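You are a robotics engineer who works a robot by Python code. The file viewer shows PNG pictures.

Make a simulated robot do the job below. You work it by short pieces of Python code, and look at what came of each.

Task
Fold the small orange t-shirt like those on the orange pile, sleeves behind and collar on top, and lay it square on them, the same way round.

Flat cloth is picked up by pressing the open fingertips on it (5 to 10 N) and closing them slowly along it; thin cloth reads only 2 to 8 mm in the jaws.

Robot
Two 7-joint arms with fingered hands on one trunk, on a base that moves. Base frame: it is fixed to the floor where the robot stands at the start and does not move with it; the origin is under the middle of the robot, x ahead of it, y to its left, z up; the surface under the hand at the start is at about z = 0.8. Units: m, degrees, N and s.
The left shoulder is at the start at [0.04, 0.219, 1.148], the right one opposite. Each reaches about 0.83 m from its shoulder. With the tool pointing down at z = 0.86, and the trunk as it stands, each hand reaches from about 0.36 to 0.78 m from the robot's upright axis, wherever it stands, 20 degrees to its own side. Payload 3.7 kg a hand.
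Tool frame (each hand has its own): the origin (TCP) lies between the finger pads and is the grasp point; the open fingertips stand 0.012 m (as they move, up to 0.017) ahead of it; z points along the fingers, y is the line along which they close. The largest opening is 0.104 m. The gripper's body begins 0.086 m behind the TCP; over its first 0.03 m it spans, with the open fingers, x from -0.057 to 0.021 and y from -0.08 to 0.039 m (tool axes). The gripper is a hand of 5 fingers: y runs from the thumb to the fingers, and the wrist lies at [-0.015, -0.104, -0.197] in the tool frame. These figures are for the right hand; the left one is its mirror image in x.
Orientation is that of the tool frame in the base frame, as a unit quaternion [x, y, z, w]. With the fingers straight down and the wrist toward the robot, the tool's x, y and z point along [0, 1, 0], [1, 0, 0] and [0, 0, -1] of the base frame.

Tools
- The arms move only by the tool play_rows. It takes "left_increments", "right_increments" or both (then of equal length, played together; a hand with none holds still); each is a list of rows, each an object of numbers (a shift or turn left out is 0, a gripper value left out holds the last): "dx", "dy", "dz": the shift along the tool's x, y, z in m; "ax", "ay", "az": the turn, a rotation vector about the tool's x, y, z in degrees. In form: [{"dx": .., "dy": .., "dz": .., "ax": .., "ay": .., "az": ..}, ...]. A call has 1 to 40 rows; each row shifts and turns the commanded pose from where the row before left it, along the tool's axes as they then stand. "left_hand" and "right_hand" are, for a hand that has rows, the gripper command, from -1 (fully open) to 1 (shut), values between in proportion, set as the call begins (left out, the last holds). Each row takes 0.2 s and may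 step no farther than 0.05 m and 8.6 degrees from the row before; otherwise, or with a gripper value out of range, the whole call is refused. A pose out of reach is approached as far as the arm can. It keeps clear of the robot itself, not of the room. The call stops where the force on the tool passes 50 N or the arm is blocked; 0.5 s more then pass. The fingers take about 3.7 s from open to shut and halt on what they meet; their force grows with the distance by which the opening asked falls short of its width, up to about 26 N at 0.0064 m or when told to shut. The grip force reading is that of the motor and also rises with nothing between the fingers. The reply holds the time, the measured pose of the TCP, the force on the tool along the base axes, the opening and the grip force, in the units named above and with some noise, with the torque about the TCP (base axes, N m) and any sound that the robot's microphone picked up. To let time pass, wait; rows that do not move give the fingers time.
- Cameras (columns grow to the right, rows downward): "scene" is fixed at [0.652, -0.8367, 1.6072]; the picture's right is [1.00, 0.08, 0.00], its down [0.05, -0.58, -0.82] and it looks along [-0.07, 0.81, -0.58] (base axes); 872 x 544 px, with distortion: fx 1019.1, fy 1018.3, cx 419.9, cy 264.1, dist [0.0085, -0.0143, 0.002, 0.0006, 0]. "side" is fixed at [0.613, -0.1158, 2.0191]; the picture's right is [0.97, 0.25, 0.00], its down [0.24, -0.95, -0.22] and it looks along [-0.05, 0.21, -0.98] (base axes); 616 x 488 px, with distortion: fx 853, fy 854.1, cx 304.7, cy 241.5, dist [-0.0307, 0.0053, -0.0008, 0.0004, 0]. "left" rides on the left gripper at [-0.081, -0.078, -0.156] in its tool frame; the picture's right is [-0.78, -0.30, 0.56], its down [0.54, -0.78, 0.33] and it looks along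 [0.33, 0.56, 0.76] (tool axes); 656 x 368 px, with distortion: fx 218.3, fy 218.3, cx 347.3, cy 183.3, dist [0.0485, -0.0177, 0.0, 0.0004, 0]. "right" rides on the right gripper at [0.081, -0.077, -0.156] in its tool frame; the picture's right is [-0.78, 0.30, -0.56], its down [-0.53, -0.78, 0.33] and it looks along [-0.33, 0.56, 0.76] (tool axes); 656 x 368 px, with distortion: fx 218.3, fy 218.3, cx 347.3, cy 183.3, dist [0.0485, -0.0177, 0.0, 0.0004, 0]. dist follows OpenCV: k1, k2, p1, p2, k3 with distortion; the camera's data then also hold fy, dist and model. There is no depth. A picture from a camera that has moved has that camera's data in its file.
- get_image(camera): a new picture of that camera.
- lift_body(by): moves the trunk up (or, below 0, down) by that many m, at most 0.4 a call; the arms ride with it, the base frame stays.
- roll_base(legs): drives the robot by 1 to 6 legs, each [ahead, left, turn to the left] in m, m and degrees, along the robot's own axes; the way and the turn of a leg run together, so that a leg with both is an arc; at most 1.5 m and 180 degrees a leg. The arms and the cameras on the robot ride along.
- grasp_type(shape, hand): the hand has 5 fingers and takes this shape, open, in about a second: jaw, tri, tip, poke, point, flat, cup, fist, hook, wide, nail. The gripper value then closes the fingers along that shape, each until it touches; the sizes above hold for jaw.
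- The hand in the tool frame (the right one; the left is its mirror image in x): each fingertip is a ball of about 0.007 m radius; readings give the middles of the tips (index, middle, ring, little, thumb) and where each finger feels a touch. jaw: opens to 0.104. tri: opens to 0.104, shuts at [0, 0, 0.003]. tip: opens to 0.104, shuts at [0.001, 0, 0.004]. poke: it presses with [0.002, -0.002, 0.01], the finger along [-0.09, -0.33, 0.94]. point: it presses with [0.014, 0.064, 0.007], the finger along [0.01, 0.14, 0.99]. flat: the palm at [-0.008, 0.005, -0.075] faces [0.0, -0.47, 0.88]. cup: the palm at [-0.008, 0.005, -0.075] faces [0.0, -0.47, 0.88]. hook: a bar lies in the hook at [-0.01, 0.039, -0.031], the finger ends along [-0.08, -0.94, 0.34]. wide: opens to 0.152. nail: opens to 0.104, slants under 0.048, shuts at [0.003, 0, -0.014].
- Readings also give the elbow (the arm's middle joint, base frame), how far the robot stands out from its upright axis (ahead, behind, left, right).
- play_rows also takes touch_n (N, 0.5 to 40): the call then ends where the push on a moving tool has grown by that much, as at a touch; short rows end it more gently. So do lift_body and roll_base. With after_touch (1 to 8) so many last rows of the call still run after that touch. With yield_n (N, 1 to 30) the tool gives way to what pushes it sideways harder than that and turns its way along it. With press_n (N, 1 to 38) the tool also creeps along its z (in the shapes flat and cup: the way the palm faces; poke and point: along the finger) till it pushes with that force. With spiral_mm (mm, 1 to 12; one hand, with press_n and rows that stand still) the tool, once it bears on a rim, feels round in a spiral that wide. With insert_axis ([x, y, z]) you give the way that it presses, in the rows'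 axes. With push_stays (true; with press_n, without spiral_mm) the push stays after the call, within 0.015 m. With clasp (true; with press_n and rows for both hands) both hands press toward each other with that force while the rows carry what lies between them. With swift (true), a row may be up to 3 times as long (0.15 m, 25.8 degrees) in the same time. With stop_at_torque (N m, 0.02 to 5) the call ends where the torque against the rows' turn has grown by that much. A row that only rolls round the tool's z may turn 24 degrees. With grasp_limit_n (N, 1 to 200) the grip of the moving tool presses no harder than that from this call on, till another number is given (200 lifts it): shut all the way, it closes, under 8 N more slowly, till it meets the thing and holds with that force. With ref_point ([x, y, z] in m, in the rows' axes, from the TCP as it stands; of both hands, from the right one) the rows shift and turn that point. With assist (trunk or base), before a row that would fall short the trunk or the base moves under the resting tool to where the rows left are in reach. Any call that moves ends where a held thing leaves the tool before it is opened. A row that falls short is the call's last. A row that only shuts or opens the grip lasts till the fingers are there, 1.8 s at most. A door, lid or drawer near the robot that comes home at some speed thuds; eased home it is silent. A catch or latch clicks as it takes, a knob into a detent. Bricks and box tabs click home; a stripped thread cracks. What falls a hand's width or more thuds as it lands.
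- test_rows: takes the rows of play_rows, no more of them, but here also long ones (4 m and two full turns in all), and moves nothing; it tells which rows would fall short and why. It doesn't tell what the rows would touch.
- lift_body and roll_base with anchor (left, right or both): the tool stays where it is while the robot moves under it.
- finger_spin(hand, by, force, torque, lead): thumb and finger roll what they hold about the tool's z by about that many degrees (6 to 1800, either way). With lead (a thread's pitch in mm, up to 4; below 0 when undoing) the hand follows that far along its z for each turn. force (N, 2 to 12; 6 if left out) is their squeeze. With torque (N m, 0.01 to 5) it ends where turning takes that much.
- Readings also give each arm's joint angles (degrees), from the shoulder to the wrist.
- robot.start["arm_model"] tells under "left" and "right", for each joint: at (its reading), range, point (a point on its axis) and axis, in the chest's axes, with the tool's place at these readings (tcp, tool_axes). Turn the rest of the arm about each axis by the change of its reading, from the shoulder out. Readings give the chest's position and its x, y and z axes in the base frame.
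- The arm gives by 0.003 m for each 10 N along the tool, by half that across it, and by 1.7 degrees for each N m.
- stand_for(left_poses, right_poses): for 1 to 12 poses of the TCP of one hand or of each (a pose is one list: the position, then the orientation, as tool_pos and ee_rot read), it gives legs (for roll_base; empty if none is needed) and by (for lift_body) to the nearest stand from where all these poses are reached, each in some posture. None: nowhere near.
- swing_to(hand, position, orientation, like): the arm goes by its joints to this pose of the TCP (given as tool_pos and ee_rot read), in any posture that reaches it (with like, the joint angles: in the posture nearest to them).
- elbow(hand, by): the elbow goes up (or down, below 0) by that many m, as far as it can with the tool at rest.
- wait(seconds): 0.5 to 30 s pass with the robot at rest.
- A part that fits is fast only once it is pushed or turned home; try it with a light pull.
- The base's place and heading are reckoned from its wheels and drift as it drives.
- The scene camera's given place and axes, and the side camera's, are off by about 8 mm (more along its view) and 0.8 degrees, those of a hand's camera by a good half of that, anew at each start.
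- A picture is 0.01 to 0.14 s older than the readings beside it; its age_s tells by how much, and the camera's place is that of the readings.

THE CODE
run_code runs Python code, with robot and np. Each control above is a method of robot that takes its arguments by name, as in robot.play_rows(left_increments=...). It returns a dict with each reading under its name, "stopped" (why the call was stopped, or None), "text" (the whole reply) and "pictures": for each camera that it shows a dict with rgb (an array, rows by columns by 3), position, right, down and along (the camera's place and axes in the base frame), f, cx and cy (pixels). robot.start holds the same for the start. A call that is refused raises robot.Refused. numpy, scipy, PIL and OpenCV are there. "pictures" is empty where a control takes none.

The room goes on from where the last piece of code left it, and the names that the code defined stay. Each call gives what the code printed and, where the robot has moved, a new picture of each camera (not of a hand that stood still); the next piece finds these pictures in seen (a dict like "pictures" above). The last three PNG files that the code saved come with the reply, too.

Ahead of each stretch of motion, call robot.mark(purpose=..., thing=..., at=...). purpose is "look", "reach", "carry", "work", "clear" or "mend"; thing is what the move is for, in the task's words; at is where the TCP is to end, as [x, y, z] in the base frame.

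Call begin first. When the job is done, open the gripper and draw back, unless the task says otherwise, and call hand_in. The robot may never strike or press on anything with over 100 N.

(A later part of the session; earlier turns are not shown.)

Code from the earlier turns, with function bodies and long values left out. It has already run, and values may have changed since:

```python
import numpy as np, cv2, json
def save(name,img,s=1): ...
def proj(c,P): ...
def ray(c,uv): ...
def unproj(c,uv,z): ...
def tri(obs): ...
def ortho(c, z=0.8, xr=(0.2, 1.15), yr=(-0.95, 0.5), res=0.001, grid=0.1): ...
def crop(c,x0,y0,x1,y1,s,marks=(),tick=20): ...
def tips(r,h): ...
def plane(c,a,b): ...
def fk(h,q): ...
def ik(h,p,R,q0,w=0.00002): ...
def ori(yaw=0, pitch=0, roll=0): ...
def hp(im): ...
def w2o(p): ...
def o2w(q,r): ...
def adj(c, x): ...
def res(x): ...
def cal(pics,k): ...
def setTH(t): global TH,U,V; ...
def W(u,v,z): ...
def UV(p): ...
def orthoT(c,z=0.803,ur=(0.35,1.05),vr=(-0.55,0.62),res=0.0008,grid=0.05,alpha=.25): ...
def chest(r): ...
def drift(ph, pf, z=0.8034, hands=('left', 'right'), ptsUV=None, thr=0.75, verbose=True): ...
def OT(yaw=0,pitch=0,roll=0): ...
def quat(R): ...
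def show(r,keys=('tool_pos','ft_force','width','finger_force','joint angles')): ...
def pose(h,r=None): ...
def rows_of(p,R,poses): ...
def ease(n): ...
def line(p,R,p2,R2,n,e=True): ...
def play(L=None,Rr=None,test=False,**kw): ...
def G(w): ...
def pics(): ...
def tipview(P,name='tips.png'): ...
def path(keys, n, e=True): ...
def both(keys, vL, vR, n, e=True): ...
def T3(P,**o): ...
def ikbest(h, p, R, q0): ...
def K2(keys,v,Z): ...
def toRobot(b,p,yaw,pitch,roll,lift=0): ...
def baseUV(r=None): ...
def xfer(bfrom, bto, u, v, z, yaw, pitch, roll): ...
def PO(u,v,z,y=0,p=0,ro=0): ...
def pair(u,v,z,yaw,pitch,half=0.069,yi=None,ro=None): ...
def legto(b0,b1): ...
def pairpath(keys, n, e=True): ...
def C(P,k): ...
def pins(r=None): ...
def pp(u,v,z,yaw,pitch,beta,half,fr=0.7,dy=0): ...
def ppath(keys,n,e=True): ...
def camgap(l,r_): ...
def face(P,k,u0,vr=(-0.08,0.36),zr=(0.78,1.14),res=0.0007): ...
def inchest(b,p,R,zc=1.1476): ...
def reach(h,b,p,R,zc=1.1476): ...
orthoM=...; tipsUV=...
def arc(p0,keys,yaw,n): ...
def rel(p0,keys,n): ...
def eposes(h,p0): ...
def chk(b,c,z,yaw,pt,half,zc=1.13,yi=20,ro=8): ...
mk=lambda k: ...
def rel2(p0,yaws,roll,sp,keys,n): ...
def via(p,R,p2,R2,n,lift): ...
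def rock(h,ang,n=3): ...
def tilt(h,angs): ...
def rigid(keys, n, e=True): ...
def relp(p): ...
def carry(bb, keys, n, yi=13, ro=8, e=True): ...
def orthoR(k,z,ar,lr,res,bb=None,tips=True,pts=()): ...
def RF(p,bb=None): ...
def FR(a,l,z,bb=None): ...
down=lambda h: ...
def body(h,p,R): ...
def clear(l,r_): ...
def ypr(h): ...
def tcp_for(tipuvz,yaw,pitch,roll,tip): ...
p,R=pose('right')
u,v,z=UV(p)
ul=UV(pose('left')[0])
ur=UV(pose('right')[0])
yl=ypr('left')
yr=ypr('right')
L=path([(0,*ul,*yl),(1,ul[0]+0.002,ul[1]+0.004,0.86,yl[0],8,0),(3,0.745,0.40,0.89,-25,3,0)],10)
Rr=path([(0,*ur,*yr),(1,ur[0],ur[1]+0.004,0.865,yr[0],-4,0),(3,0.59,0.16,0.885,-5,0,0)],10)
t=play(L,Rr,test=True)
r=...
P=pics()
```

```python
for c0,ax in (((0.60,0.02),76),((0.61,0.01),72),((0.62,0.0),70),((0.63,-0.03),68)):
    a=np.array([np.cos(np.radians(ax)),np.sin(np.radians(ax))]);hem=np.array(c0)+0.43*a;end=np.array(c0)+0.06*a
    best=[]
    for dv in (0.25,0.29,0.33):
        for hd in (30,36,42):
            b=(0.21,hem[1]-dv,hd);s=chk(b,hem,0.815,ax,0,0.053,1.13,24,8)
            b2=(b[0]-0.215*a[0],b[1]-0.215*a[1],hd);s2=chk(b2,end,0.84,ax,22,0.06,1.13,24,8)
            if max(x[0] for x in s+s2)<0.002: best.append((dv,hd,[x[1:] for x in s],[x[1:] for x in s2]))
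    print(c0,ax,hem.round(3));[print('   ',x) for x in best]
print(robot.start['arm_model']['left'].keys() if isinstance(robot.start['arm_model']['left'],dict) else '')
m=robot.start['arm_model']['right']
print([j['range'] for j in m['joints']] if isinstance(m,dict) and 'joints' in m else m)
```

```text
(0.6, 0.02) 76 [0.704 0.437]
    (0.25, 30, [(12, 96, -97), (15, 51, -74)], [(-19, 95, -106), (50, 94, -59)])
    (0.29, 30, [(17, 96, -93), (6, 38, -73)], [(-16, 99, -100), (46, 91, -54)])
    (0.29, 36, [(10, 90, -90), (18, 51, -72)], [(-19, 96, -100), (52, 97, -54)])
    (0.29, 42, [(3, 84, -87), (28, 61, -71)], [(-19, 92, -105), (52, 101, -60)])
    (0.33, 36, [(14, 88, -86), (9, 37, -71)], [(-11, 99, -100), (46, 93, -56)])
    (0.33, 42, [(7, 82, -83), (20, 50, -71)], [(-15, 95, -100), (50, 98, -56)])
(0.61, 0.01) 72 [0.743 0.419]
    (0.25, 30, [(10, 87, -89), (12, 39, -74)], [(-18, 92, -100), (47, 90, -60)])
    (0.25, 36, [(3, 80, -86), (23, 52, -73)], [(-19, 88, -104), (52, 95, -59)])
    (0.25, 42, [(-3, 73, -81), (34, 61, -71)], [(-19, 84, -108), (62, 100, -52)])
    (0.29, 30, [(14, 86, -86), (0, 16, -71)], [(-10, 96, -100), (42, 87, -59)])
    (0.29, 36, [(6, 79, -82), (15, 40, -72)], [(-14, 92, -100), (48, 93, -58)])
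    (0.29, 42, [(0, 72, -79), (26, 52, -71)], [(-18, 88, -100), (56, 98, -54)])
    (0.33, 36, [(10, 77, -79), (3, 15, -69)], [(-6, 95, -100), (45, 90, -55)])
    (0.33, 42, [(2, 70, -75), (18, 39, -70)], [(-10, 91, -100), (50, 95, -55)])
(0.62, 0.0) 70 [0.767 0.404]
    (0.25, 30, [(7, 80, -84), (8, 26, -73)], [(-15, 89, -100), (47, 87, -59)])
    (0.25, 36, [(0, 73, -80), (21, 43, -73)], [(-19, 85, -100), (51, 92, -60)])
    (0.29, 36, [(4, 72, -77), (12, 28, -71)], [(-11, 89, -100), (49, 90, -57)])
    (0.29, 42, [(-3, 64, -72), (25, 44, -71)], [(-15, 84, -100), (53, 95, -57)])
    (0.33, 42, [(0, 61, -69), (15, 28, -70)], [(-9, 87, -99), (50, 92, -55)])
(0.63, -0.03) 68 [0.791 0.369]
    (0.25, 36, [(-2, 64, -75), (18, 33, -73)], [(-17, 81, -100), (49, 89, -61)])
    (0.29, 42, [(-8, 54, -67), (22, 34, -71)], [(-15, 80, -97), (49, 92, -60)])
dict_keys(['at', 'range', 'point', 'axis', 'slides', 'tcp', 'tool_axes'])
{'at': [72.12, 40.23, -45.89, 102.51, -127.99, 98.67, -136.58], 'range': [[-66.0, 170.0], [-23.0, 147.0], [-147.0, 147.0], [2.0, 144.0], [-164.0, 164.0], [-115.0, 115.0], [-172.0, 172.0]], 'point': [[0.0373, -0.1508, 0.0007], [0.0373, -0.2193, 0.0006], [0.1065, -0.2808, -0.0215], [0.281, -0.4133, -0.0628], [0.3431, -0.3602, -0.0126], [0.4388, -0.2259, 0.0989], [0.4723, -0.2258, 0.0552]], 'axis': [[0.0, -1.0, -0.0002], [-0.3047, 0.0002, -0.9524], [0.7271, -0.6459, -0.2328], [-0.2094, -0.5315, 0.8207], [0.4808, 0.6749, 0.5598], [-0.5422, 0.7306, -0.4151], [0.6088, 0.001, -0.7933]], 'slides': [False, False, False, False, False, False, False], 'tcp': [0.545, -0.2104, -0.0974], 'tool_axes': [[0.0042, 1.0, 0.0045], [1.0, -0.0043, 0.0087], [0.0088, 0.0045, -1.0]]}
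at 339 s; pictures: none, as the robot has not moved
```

```python
ul=UV(pose('left')[0]);ur=UV(pose('right')[0]);yl=ypr('left');yr=ypr('right')
robot.mark(purpose='reach',thing='small orange t-shirt: near hem corner and cuff',at=W(0.693,0.378,0.815).round(3).tolist())
L=path([(0,*ul,*yl),(1,0.693,0.378,0.838,-30,0,0)],6)
Rr=path([(0,*ur,*yr),(1,0.586,0.184,0.85,2,2,0)],6)
print([round(camgap(a,b),3) for a,b in zip(L,Rr)],[round(clear(a,b),3) for a,b in zip(L,Rr)])
t=play(L,Rr,test=True)
if 'every row is in reach' in t['text']:
    r=play(L,Rr,left_hand=G(0.026))
P=pics()
save('a.png',np.hstack([orthoM('left',0.805,(0.62,0.78),(0.28,0.44),0.00025),orthoM('right',0.812,(0.50,0.66),(0.10,0.26),0.00025)]))
save('b.png',np.hstack([crop(P['left'],300,140,480,320,4),crop(P['right'],230,140,410,320,4)]))
```

```text
[np.float64(0.153), np.float64(0.146), np.float64(0.138), np.float64(0.131), np.float64(0.124), np.float64(0.119)] [np.float64(0.104), np.float64(0.097), np.float64(0.089), np.float64(0.081), np.float64(0.074), np.float64(0.07)]
every row is in reach
left fingertips at the last pose, as now bent (base frame): [[0.781, 0.158, 0.834], [0.793, 0.169, 0.834], [0.805, 0.18, 0.838], [0.816, 0.19, 0.85], [0.751, 0.197, 0.835]]
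right fingertips at the last pose, as now bent (base frame): [[0.636, 0.021, 0.846], [0.632, 0.005, 0.846], [0.629, -0.011, 0.85], [0.626, -0.025, 0.863], [0.593, 0.026, 0.846]]
t 340.9 stopped None
left uvz [0.6929 0.378  0.8377] ypr [-29.8  -0.1  -0.3] F [-0.4 -0.   0.3] w 0.0276 gf 0.1 q [43, 70, -55, 126, 47, -63, 46]
right uvz [0.586  0.1844 0.8491] ypr [ 1.9  1.8 -0.3] F [ 0.4 -0.1  0.7] w 0.029 gf 0.1 q [47, 14, -67, 122, 20, -100, 58]
at 341 s; pictures: scene, right, left, side, a.png, b.png
```

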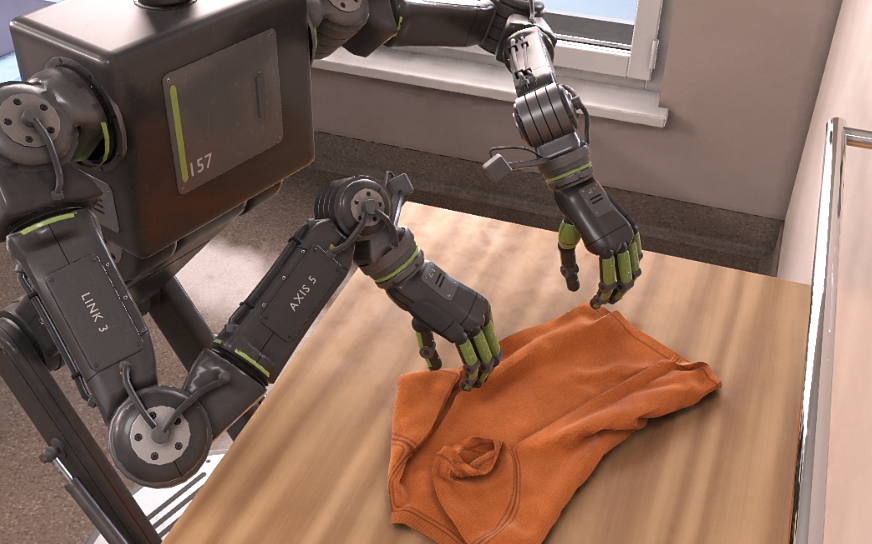

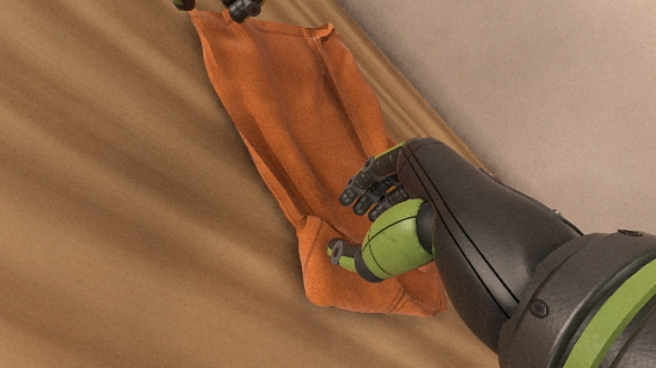

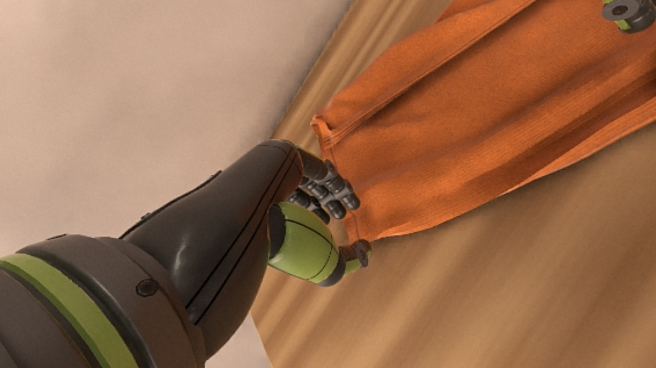

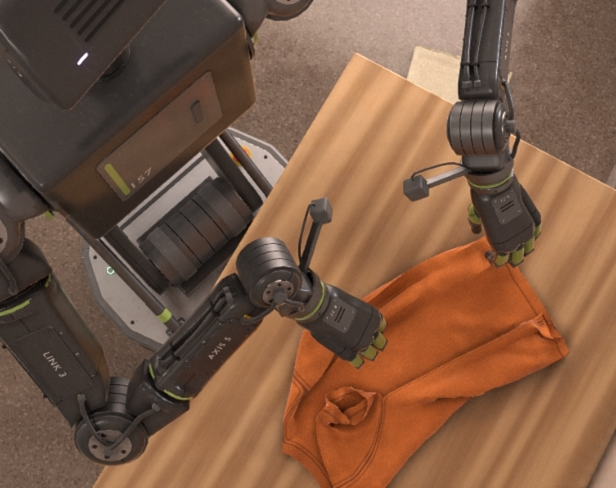

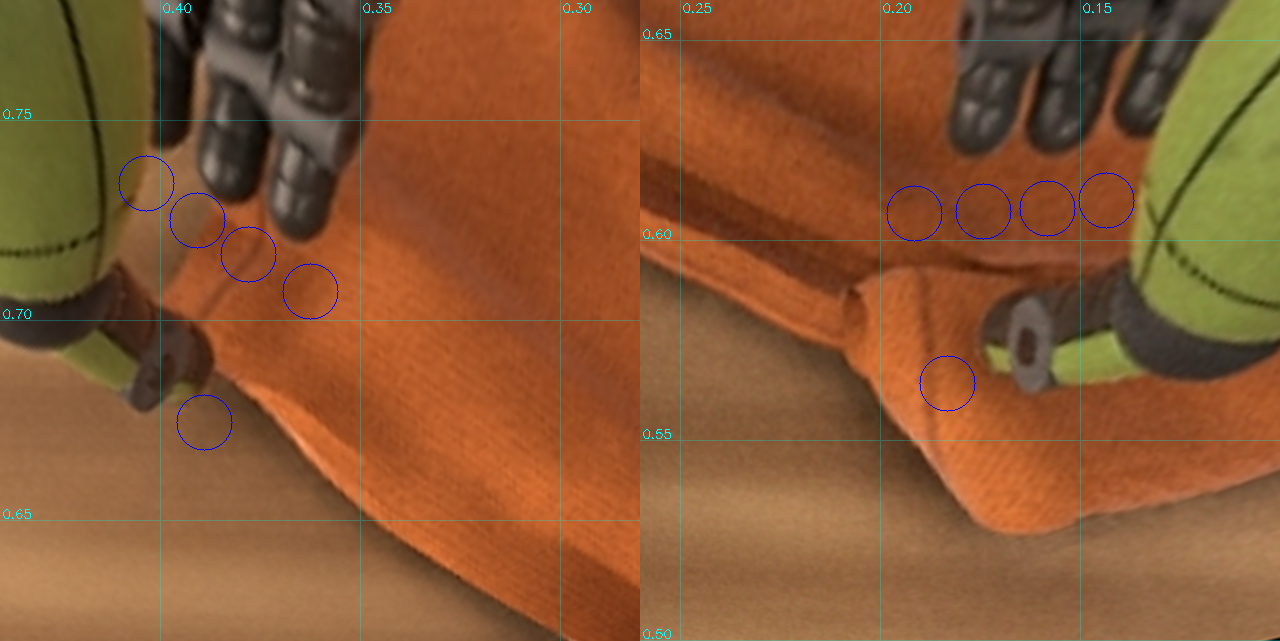

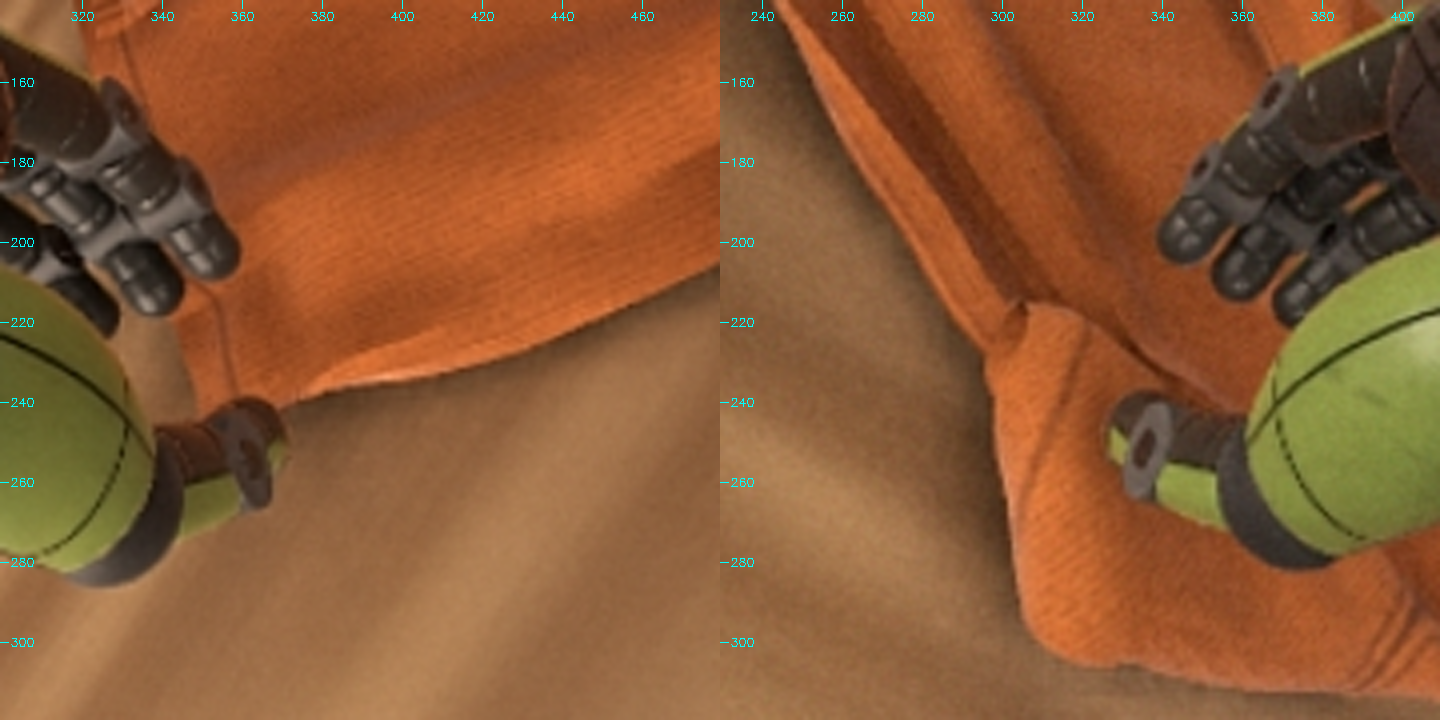

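```python
ul=UV(pose('left')[0]);ur=UV(pose('right')[0])
L=path([(0,*ul,-30,0,0),(1,0.692,0.377,0.818,-30,0,0)],4)
Rr=path([(0,*ur,2,2,0),(1,0.588,0.186,0.826,2,1,0)],4)
r=play(L,Rr,right_hand=G(0.022))
r=robot.play_rows(left_increments=[{}]*5,press_n=7);show(r)
P=pics();i0=np.hstack([crop(P['left'],300,160,440,300,4),crop(P['right'],270,160,410,300,4)])
save('b.png',i0)
```

```text
t 342.2 stopped None
left uvz [0.6921 0.377  0.8185] ypr [-30.3   0.2  -0.1] F [-0.3 -0.1  0.4] w 0.0276 gf 0.1 q [42, 70, -58, 126, 43, -60, 48]
right uvz [0.5884 0.1856 0.8257] ypr [1.9 0.9 0. ] F [ 0.7 -0.   0.6] w 0.0208 gf 0.0 q [45, 14, -68, 119, 18, -97, 57]
t 343.7 stopped None
left uvz [0.6926 0.3759 0.8096] ypr [-30.5   0.7  -0. ] F [-1.1  0.2  6.8] w 0.026 gf 0.1 q [41, 69, -58, 125, 41, -59, 48]
right uvz [0.5877 0.1855 0.8263] ypr [1.9 0.9 0. ] F [ 0.7 -0.1  0.6] w 0.0206 gf 0.0 q [45, 14, -68, 119, 18, -97, 57]
at 344 s; pictures: scene, right, left, side, b.png
```

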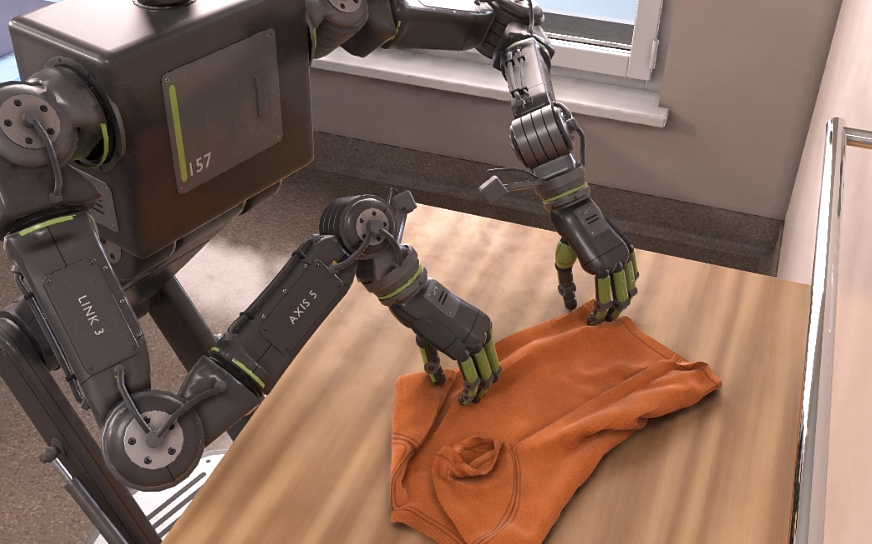

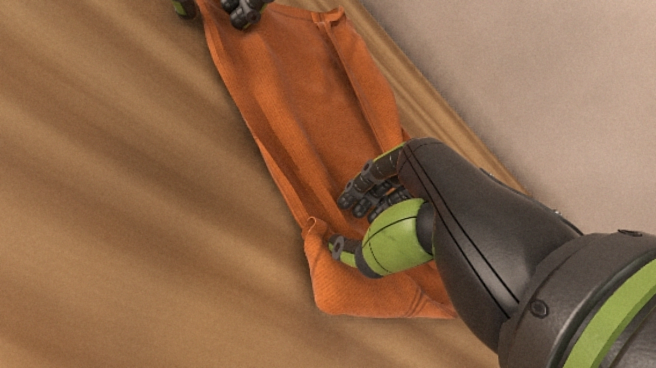

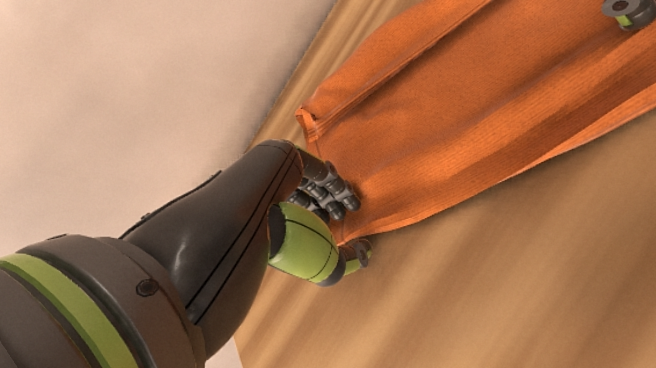

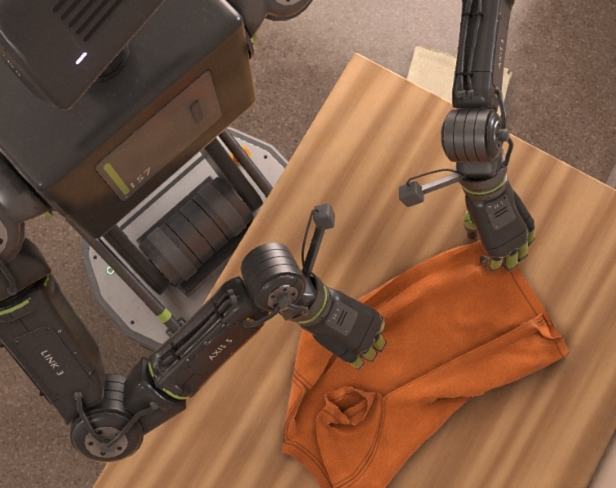

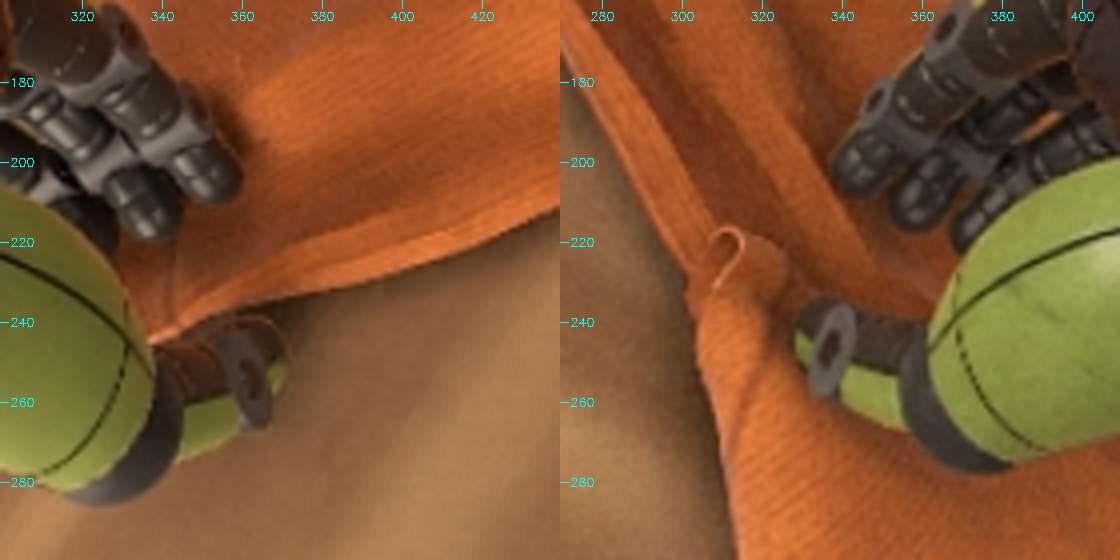

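```python
r=robot.play_rows(left_increments=[{}]*7,press_n=7,left_hand=1);show(r)
P=pics()
save('a.png',np.hstack([orthoM('right',0.812,(0.52,0.64),(0.13,0.25),0.0002),orthoM('scene',0.812,(0.52,0.64),(0.13,0.25),0.0002)]))
tipview(P)
```

```text
t 346.6 stopped None
left uvz [0.6928 0.3761 0.8099] ypr [-30.3   0.5   0. ] F [ 0.7 -0.2  6.9] w 0.0 gf 25.8 q [41, 69, -58, 125, 41, -59, 48]
right uvz [0.5879 0.1855 0.8263] ypr [1.9 0.9 0. ] F [0.6 0.3 0.5] w 0.0206 gf 0.1 q [45, 14, -68, 119, 18, -97, 57]
at 347 s; pictures: scene, left, side, a.png, tips.png
```

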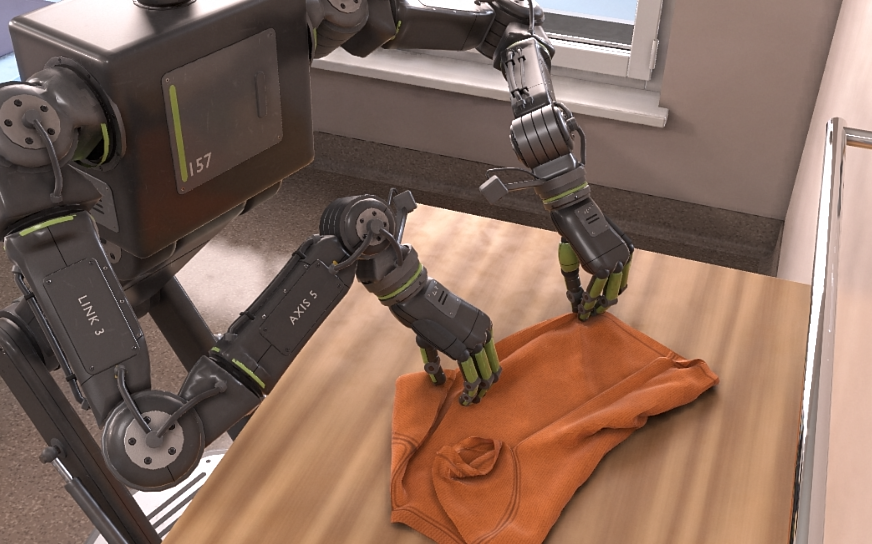

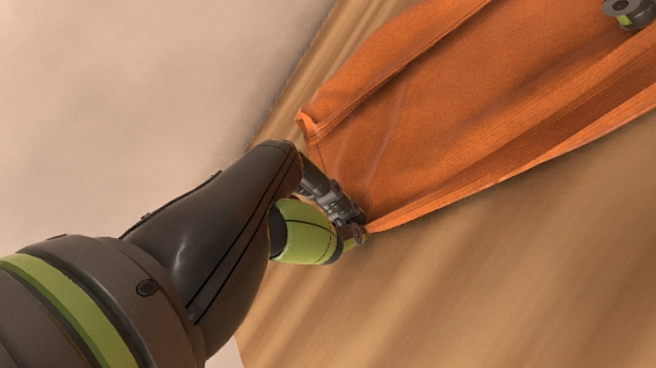

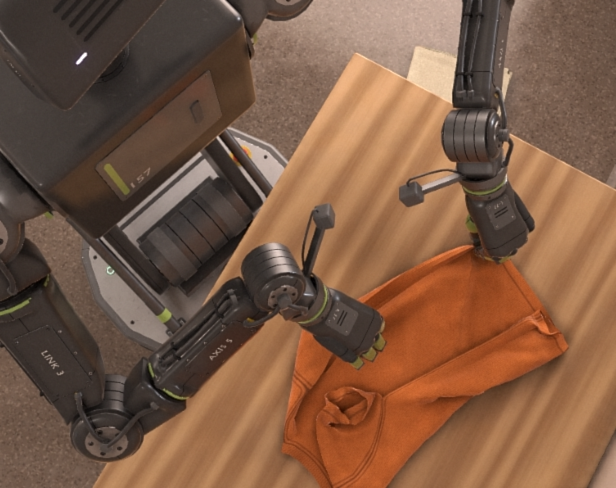

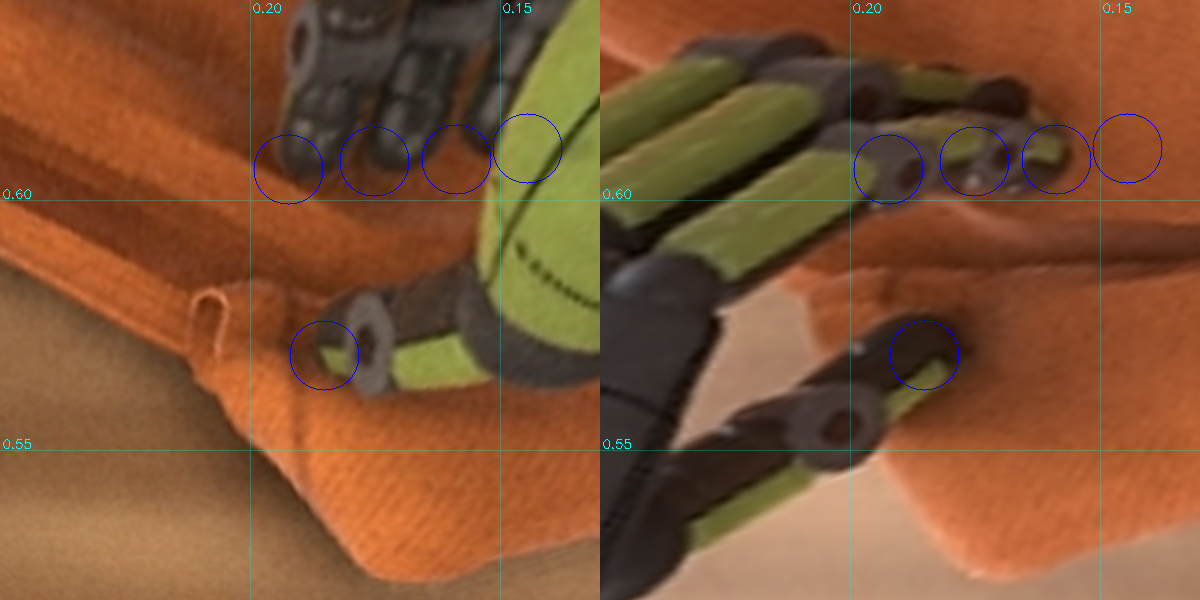

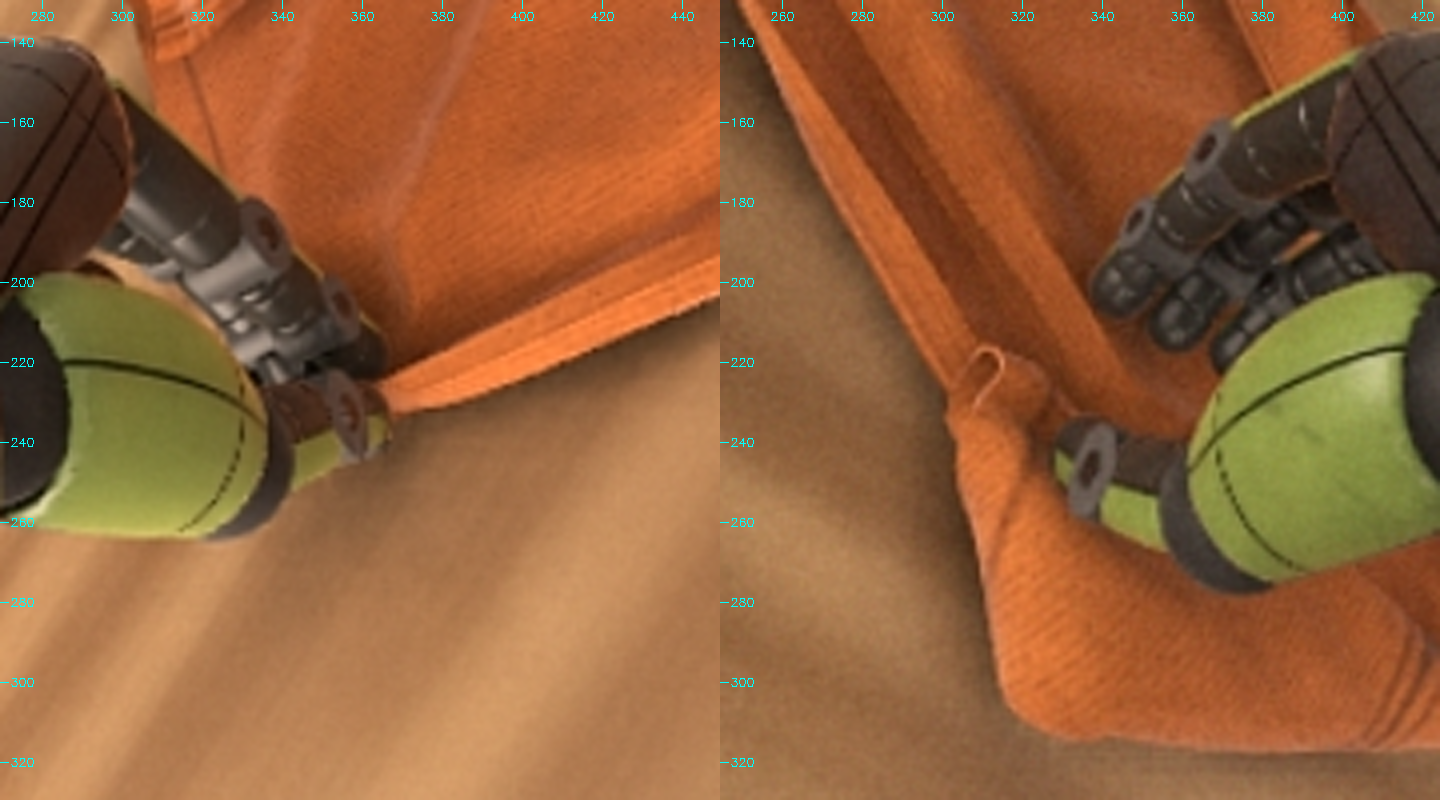

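```python
p,R=pose('right');th=tipsUV('right')[4];tl=R.T@(W(*th)-p);print(th,tl)
def at_tip(uvz,yaw,pitch,roll=0):
    R=OT(yaw,pitch,roll);return (W(*uvz)-R@tl,R)
robot.mark(purpose='reach',thing='small orange t-shirt: near cuff tip',at=W(0.55,0.18,0.824).round(3).tolist())
Rr=[at_tip(th+[0,0,-0.001],2,8),at_tip(th+[0,0,-0.003],2,15)]+[at_tip(th+[-0.038*s,-0.004*s,-0.003],2,15) for s in (0.2,0.5,0.8,1.0)]
t=play(Rr=Rr,test=True)
if 'every row is in reach' in t['text']:
    r=play(Rr=Rr)
P=pics()
save('a.png',np.hstack([orthoM('right',0.812,(0.48,0.64),(0.10,0.26),0.00025),orthoM('scene',0.812,(0.48,0.64),(0.10,0.26),0.00025)]))
tipview(P)
```

```text
[0.56887144 0.18504514 0.82310219] [ 0.0002 -0.0191  0.0029]
every row is in reach
right fingertips at the last pose, as now bent (base frame): [[0.597, 0.03, 0.829], [0.594, 0.013, 0.829], [0.589, -0.002, 0.833], [0.584, -0.017, 0.846], [0.56, 0.032, 0.82]]
t 348.3 stopped None
left uvz [0.6926 0.3762 0.8099] ypr [-30.3   0.5   0. ] F [ 0.2 -0.1  6.9] w 0.0 gf 26.6 q [41, 69, -58, 125, 41, -59, 48]
right uvz [0.5489 0.1818 0.8283] ypr [ 2.2 15.   0.2] F [ 0.9 -0.   1. ] w 0.0214 gf 0.0 q [39, 22, -77, 133, -3, -93, 64]
at 348 s; pictures: scene, right, side, a.png, tips.png
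```

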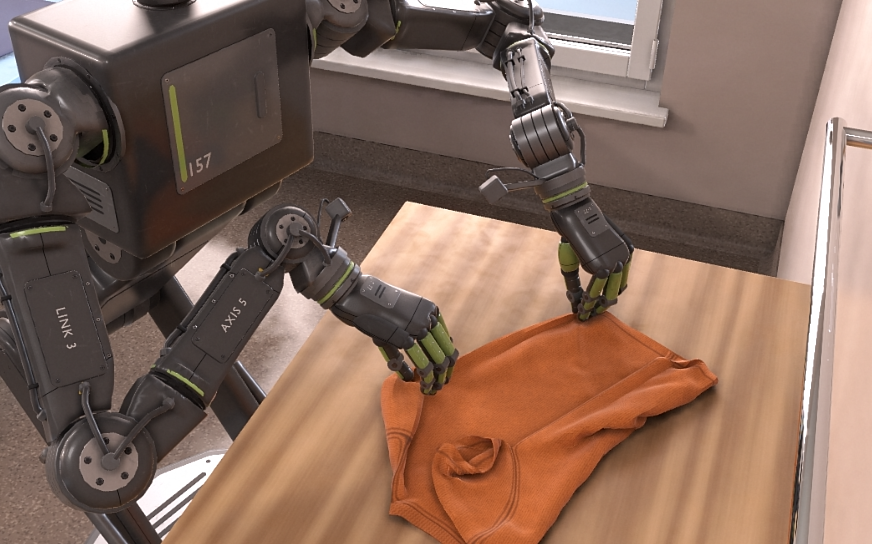

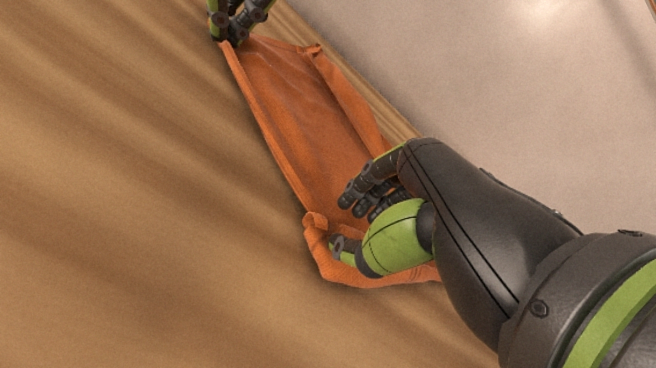

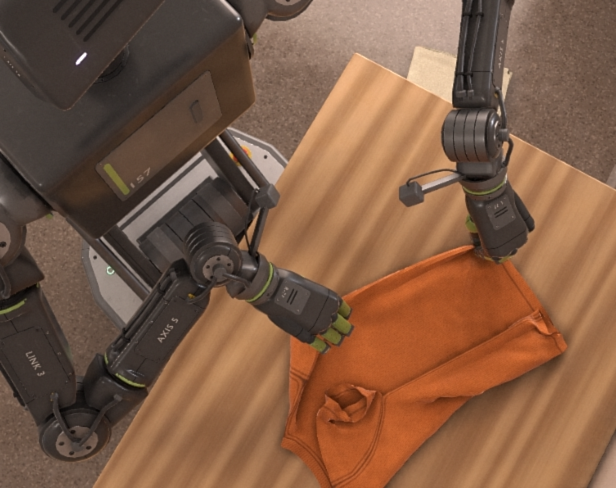

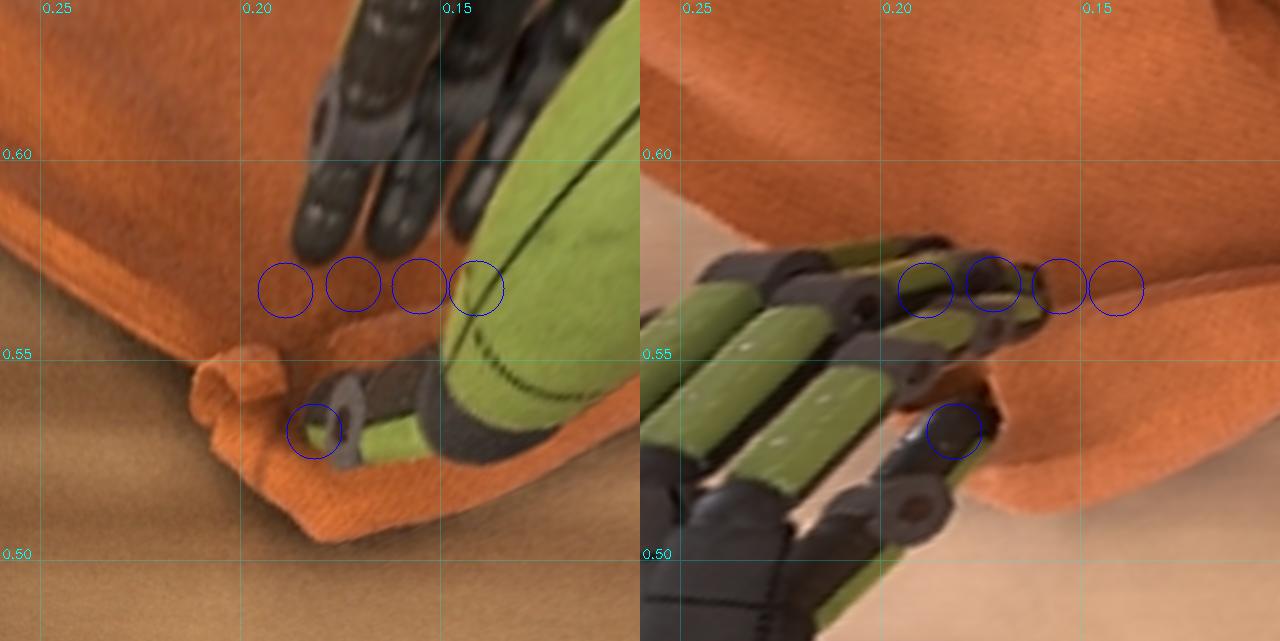

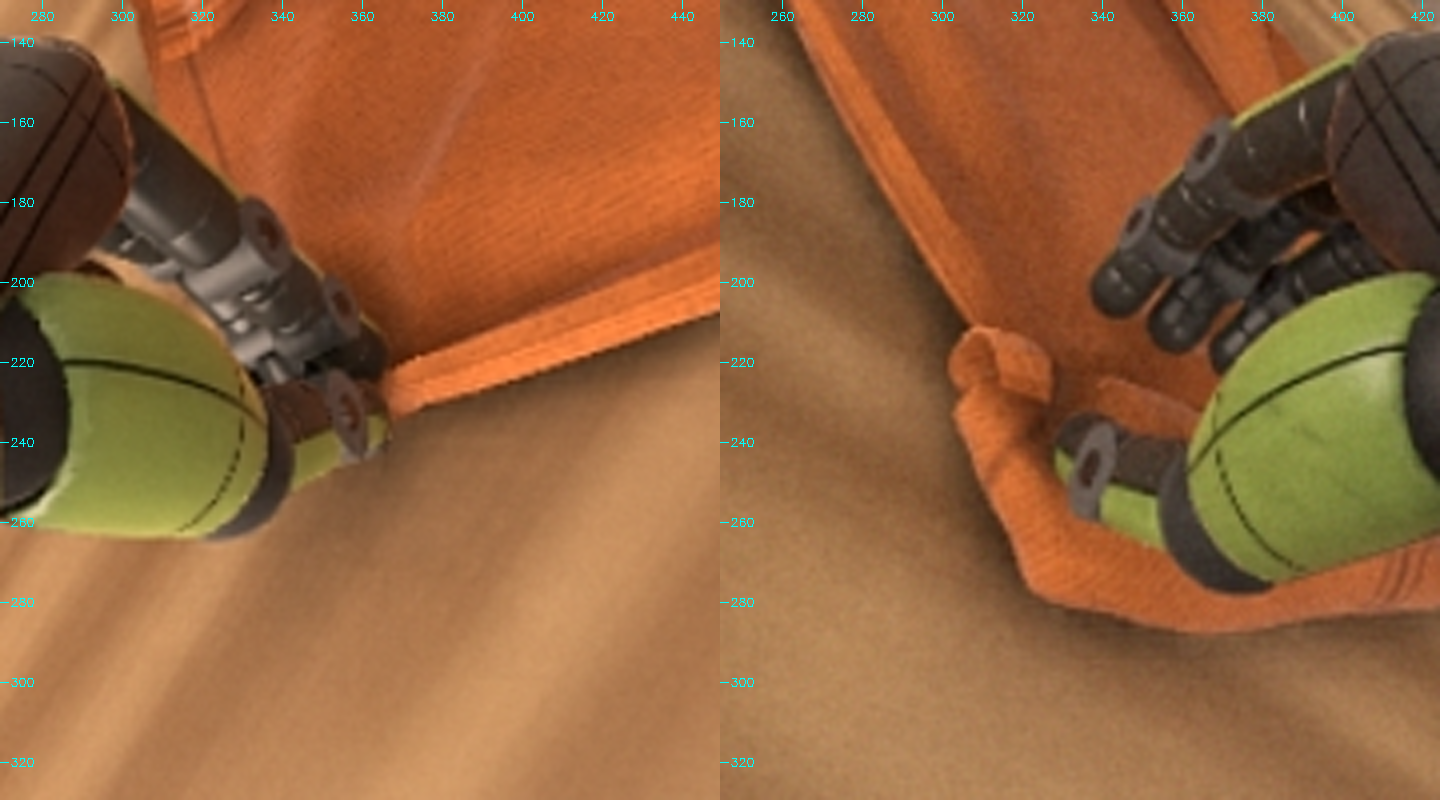

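```python
th=tipsUV('right')[4]
Rr=[at_tip(th+[0.0005,0,0.0005],2,10),at_tip(th+[0.001,0,0.001],2,5)]+[at_tip(th+[0.001,0,0.0015],2,4)]*4
r=play(Rr=Rr,right_hand=1)
ul=UV(pose('left')[0]);ur=UV(pose('right')[0])
robot.mark(purpose='work',thing='small orange t-shirt: lift the near side',at=W(0.555,0.135,0.89).round(3).tolist())
L=path([(0,*ul,-30,0,0),(1,0.690,0.380,0.835,-29,0,0)],7)
Rr=path([(0,*ur,2,4,0),(1,0.549,0.17,0.86,2,4,0),(2,0.552,0.135,0.893,2,4,0)],7)
t=play(L,Rr,test=True)
if 'every row is in reach' in t['text']:
    r=play(L,Rr)
P=pics()
save('b.png',crop(P['right'],180,80,460,340,4))
```

```text
t 350.0 stopped None
left uvz [0.6926 0.3762 0.8099] ypr [-30.3   0.5   0. ] F [0.3 0.1 6.9] w 0.0 gf 25.8 q [41, 69, -58, 125, 41, -59, 48]
right uvz [0.5515 0.1812 0.8269] ypr [ 2.1  4.  -0.1] F [ 0.7 -0.2  0.9] w 0.0 gf 25.6 q [42, 18, -70, 128, 12, -99, 60]
every row is in reach
left fingertips at the last pose, as now bent (base frame): [[0.764, 0.175, 0.828], [0.772, 0.188, 0.828], [0.785, 0.202, 0.831], [0.797, 0.212, 0.844], [0.759, 0.187, 0.828]]
right fingertips at the last pose, as now bent (base frame): [[0.573, -0.015, 0.889], [0.566, -0.028, 0.888], [0.562, -0.044, 0.892], [0.559, -0.06, 0.904], [0.565, -0.018, 0.889]]
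t 351.9 stopped None
left uvz [0.6897 0.3806 0.8319] ypr [-28.9  -0.6   0. ] F [-0.1  0.1  0. ] w 0.0 gf 26.4 q [43, 70, -57, 127, 45, -63, 48]
right uvz [0.552  0.1354 0.8924] ypr [2.1 4.  0.1] F [ 0.4 -0.1  0.8] w 0.0 gf 3.2 q [47, 22, -59, 135, 25, -106, 56]
at 352 s; pictures: scene, right, left, side, b.png
```

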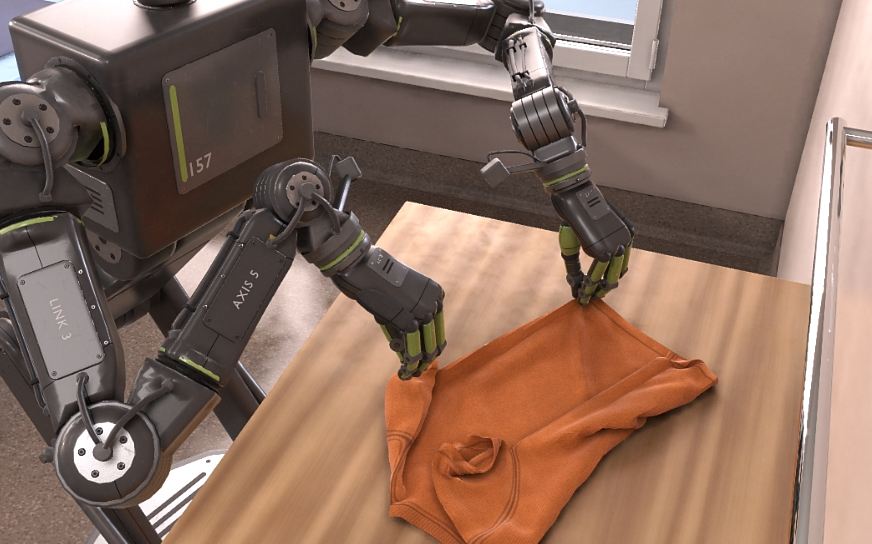

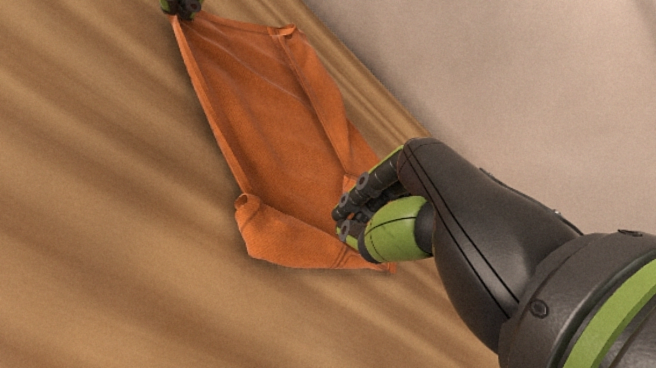

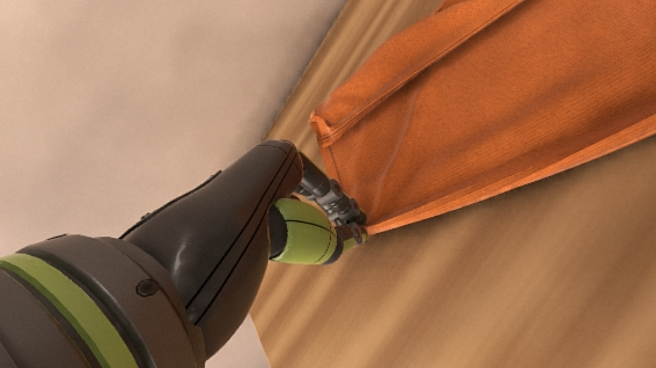

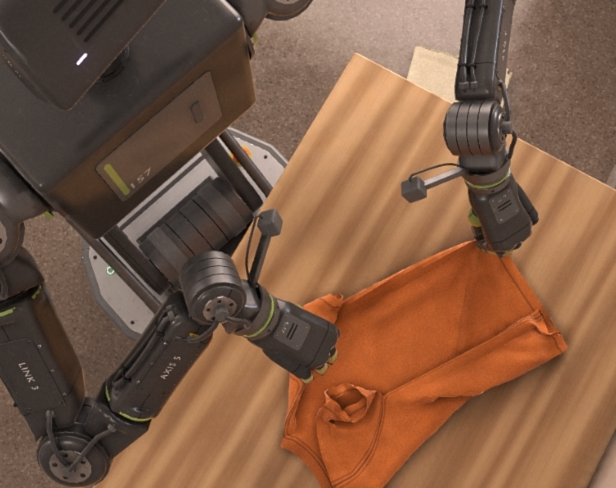

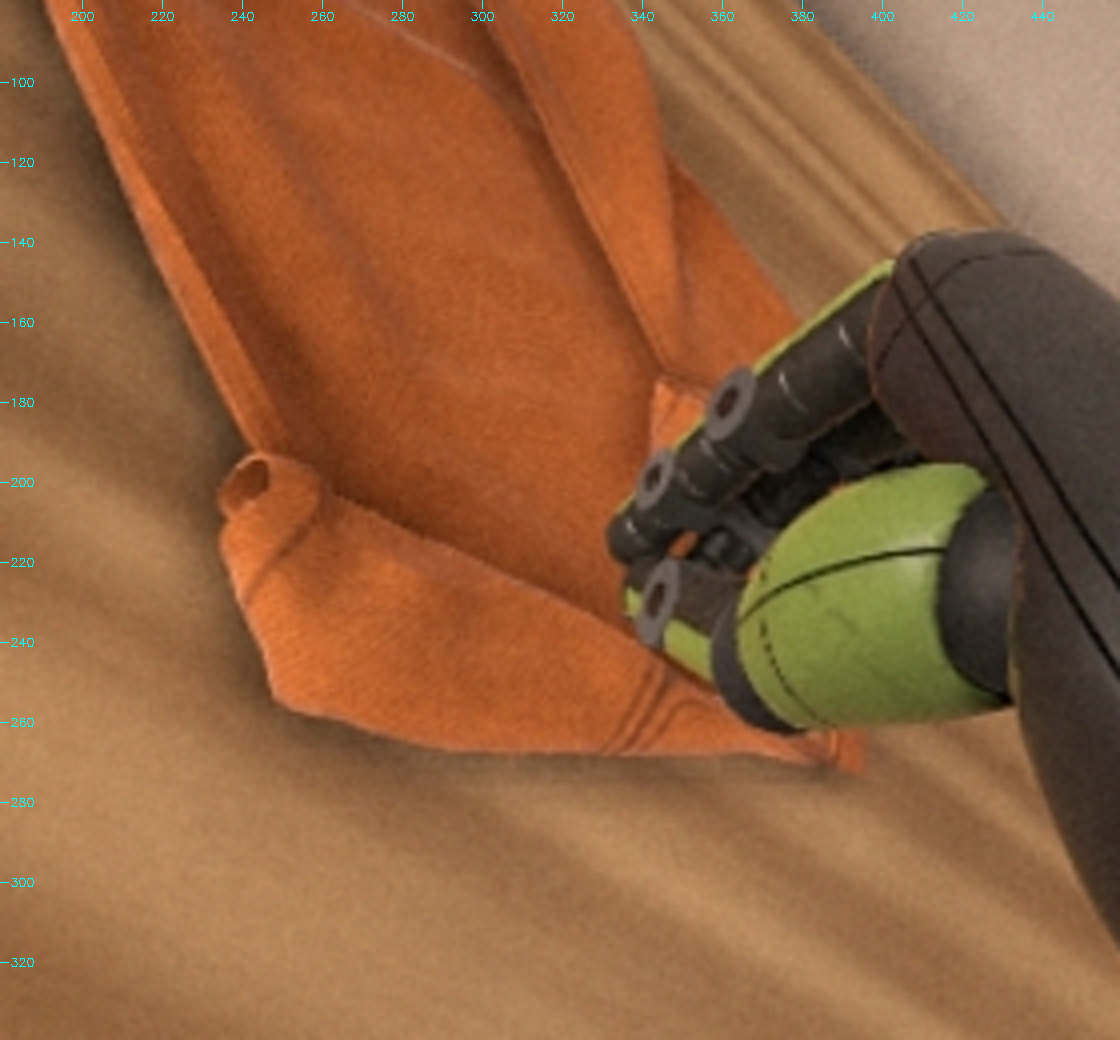

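```python
b0=baseUV();b1=(0.095,0.31,-18.5)
leg=legto(b0,b1);print(leg)
robot.mark(purpose='mend',thing='small orange t-shirt: room to lay the near sleeve out',at=pose('left')[0].round(3).tolist())
r=robot.roll_base(legs=[leg],anchor='left');show(r);print(baseUV())
P=pics()
save('a.png',orthoM('side',0.806,(0.38,0.90),(-0.05,0.50),0.0006))
save('b.png',orthoM('right',0.81,(0.38,0.72),(-0.06,0.30),0.0005))
```

```text
[-0.1150230680816515, 0.00544934452925136, 0.0]
t 354.7 stopped None
left uvz [0.6887 0.3805 0.832 ] ypr [-29.   -0.7   0.2] F [-0.3  0.1  0.3] w 0.0 gf 26.2 q [53, 53, -57, 101, 50, -65, 34]
right uvz [0.4432 0.1764 0.893 ] ypr [ 2.1  4.  -0.1] F [ 0.6 -0.   0.4] w 0.0 gf 3.1 q [48, 22, -59, 135, 25, -106, 56]
[  0.09451724   0.30878915 -18.7       ]
at 355 s; pictures: scene, right, side, a.png, b.png
```

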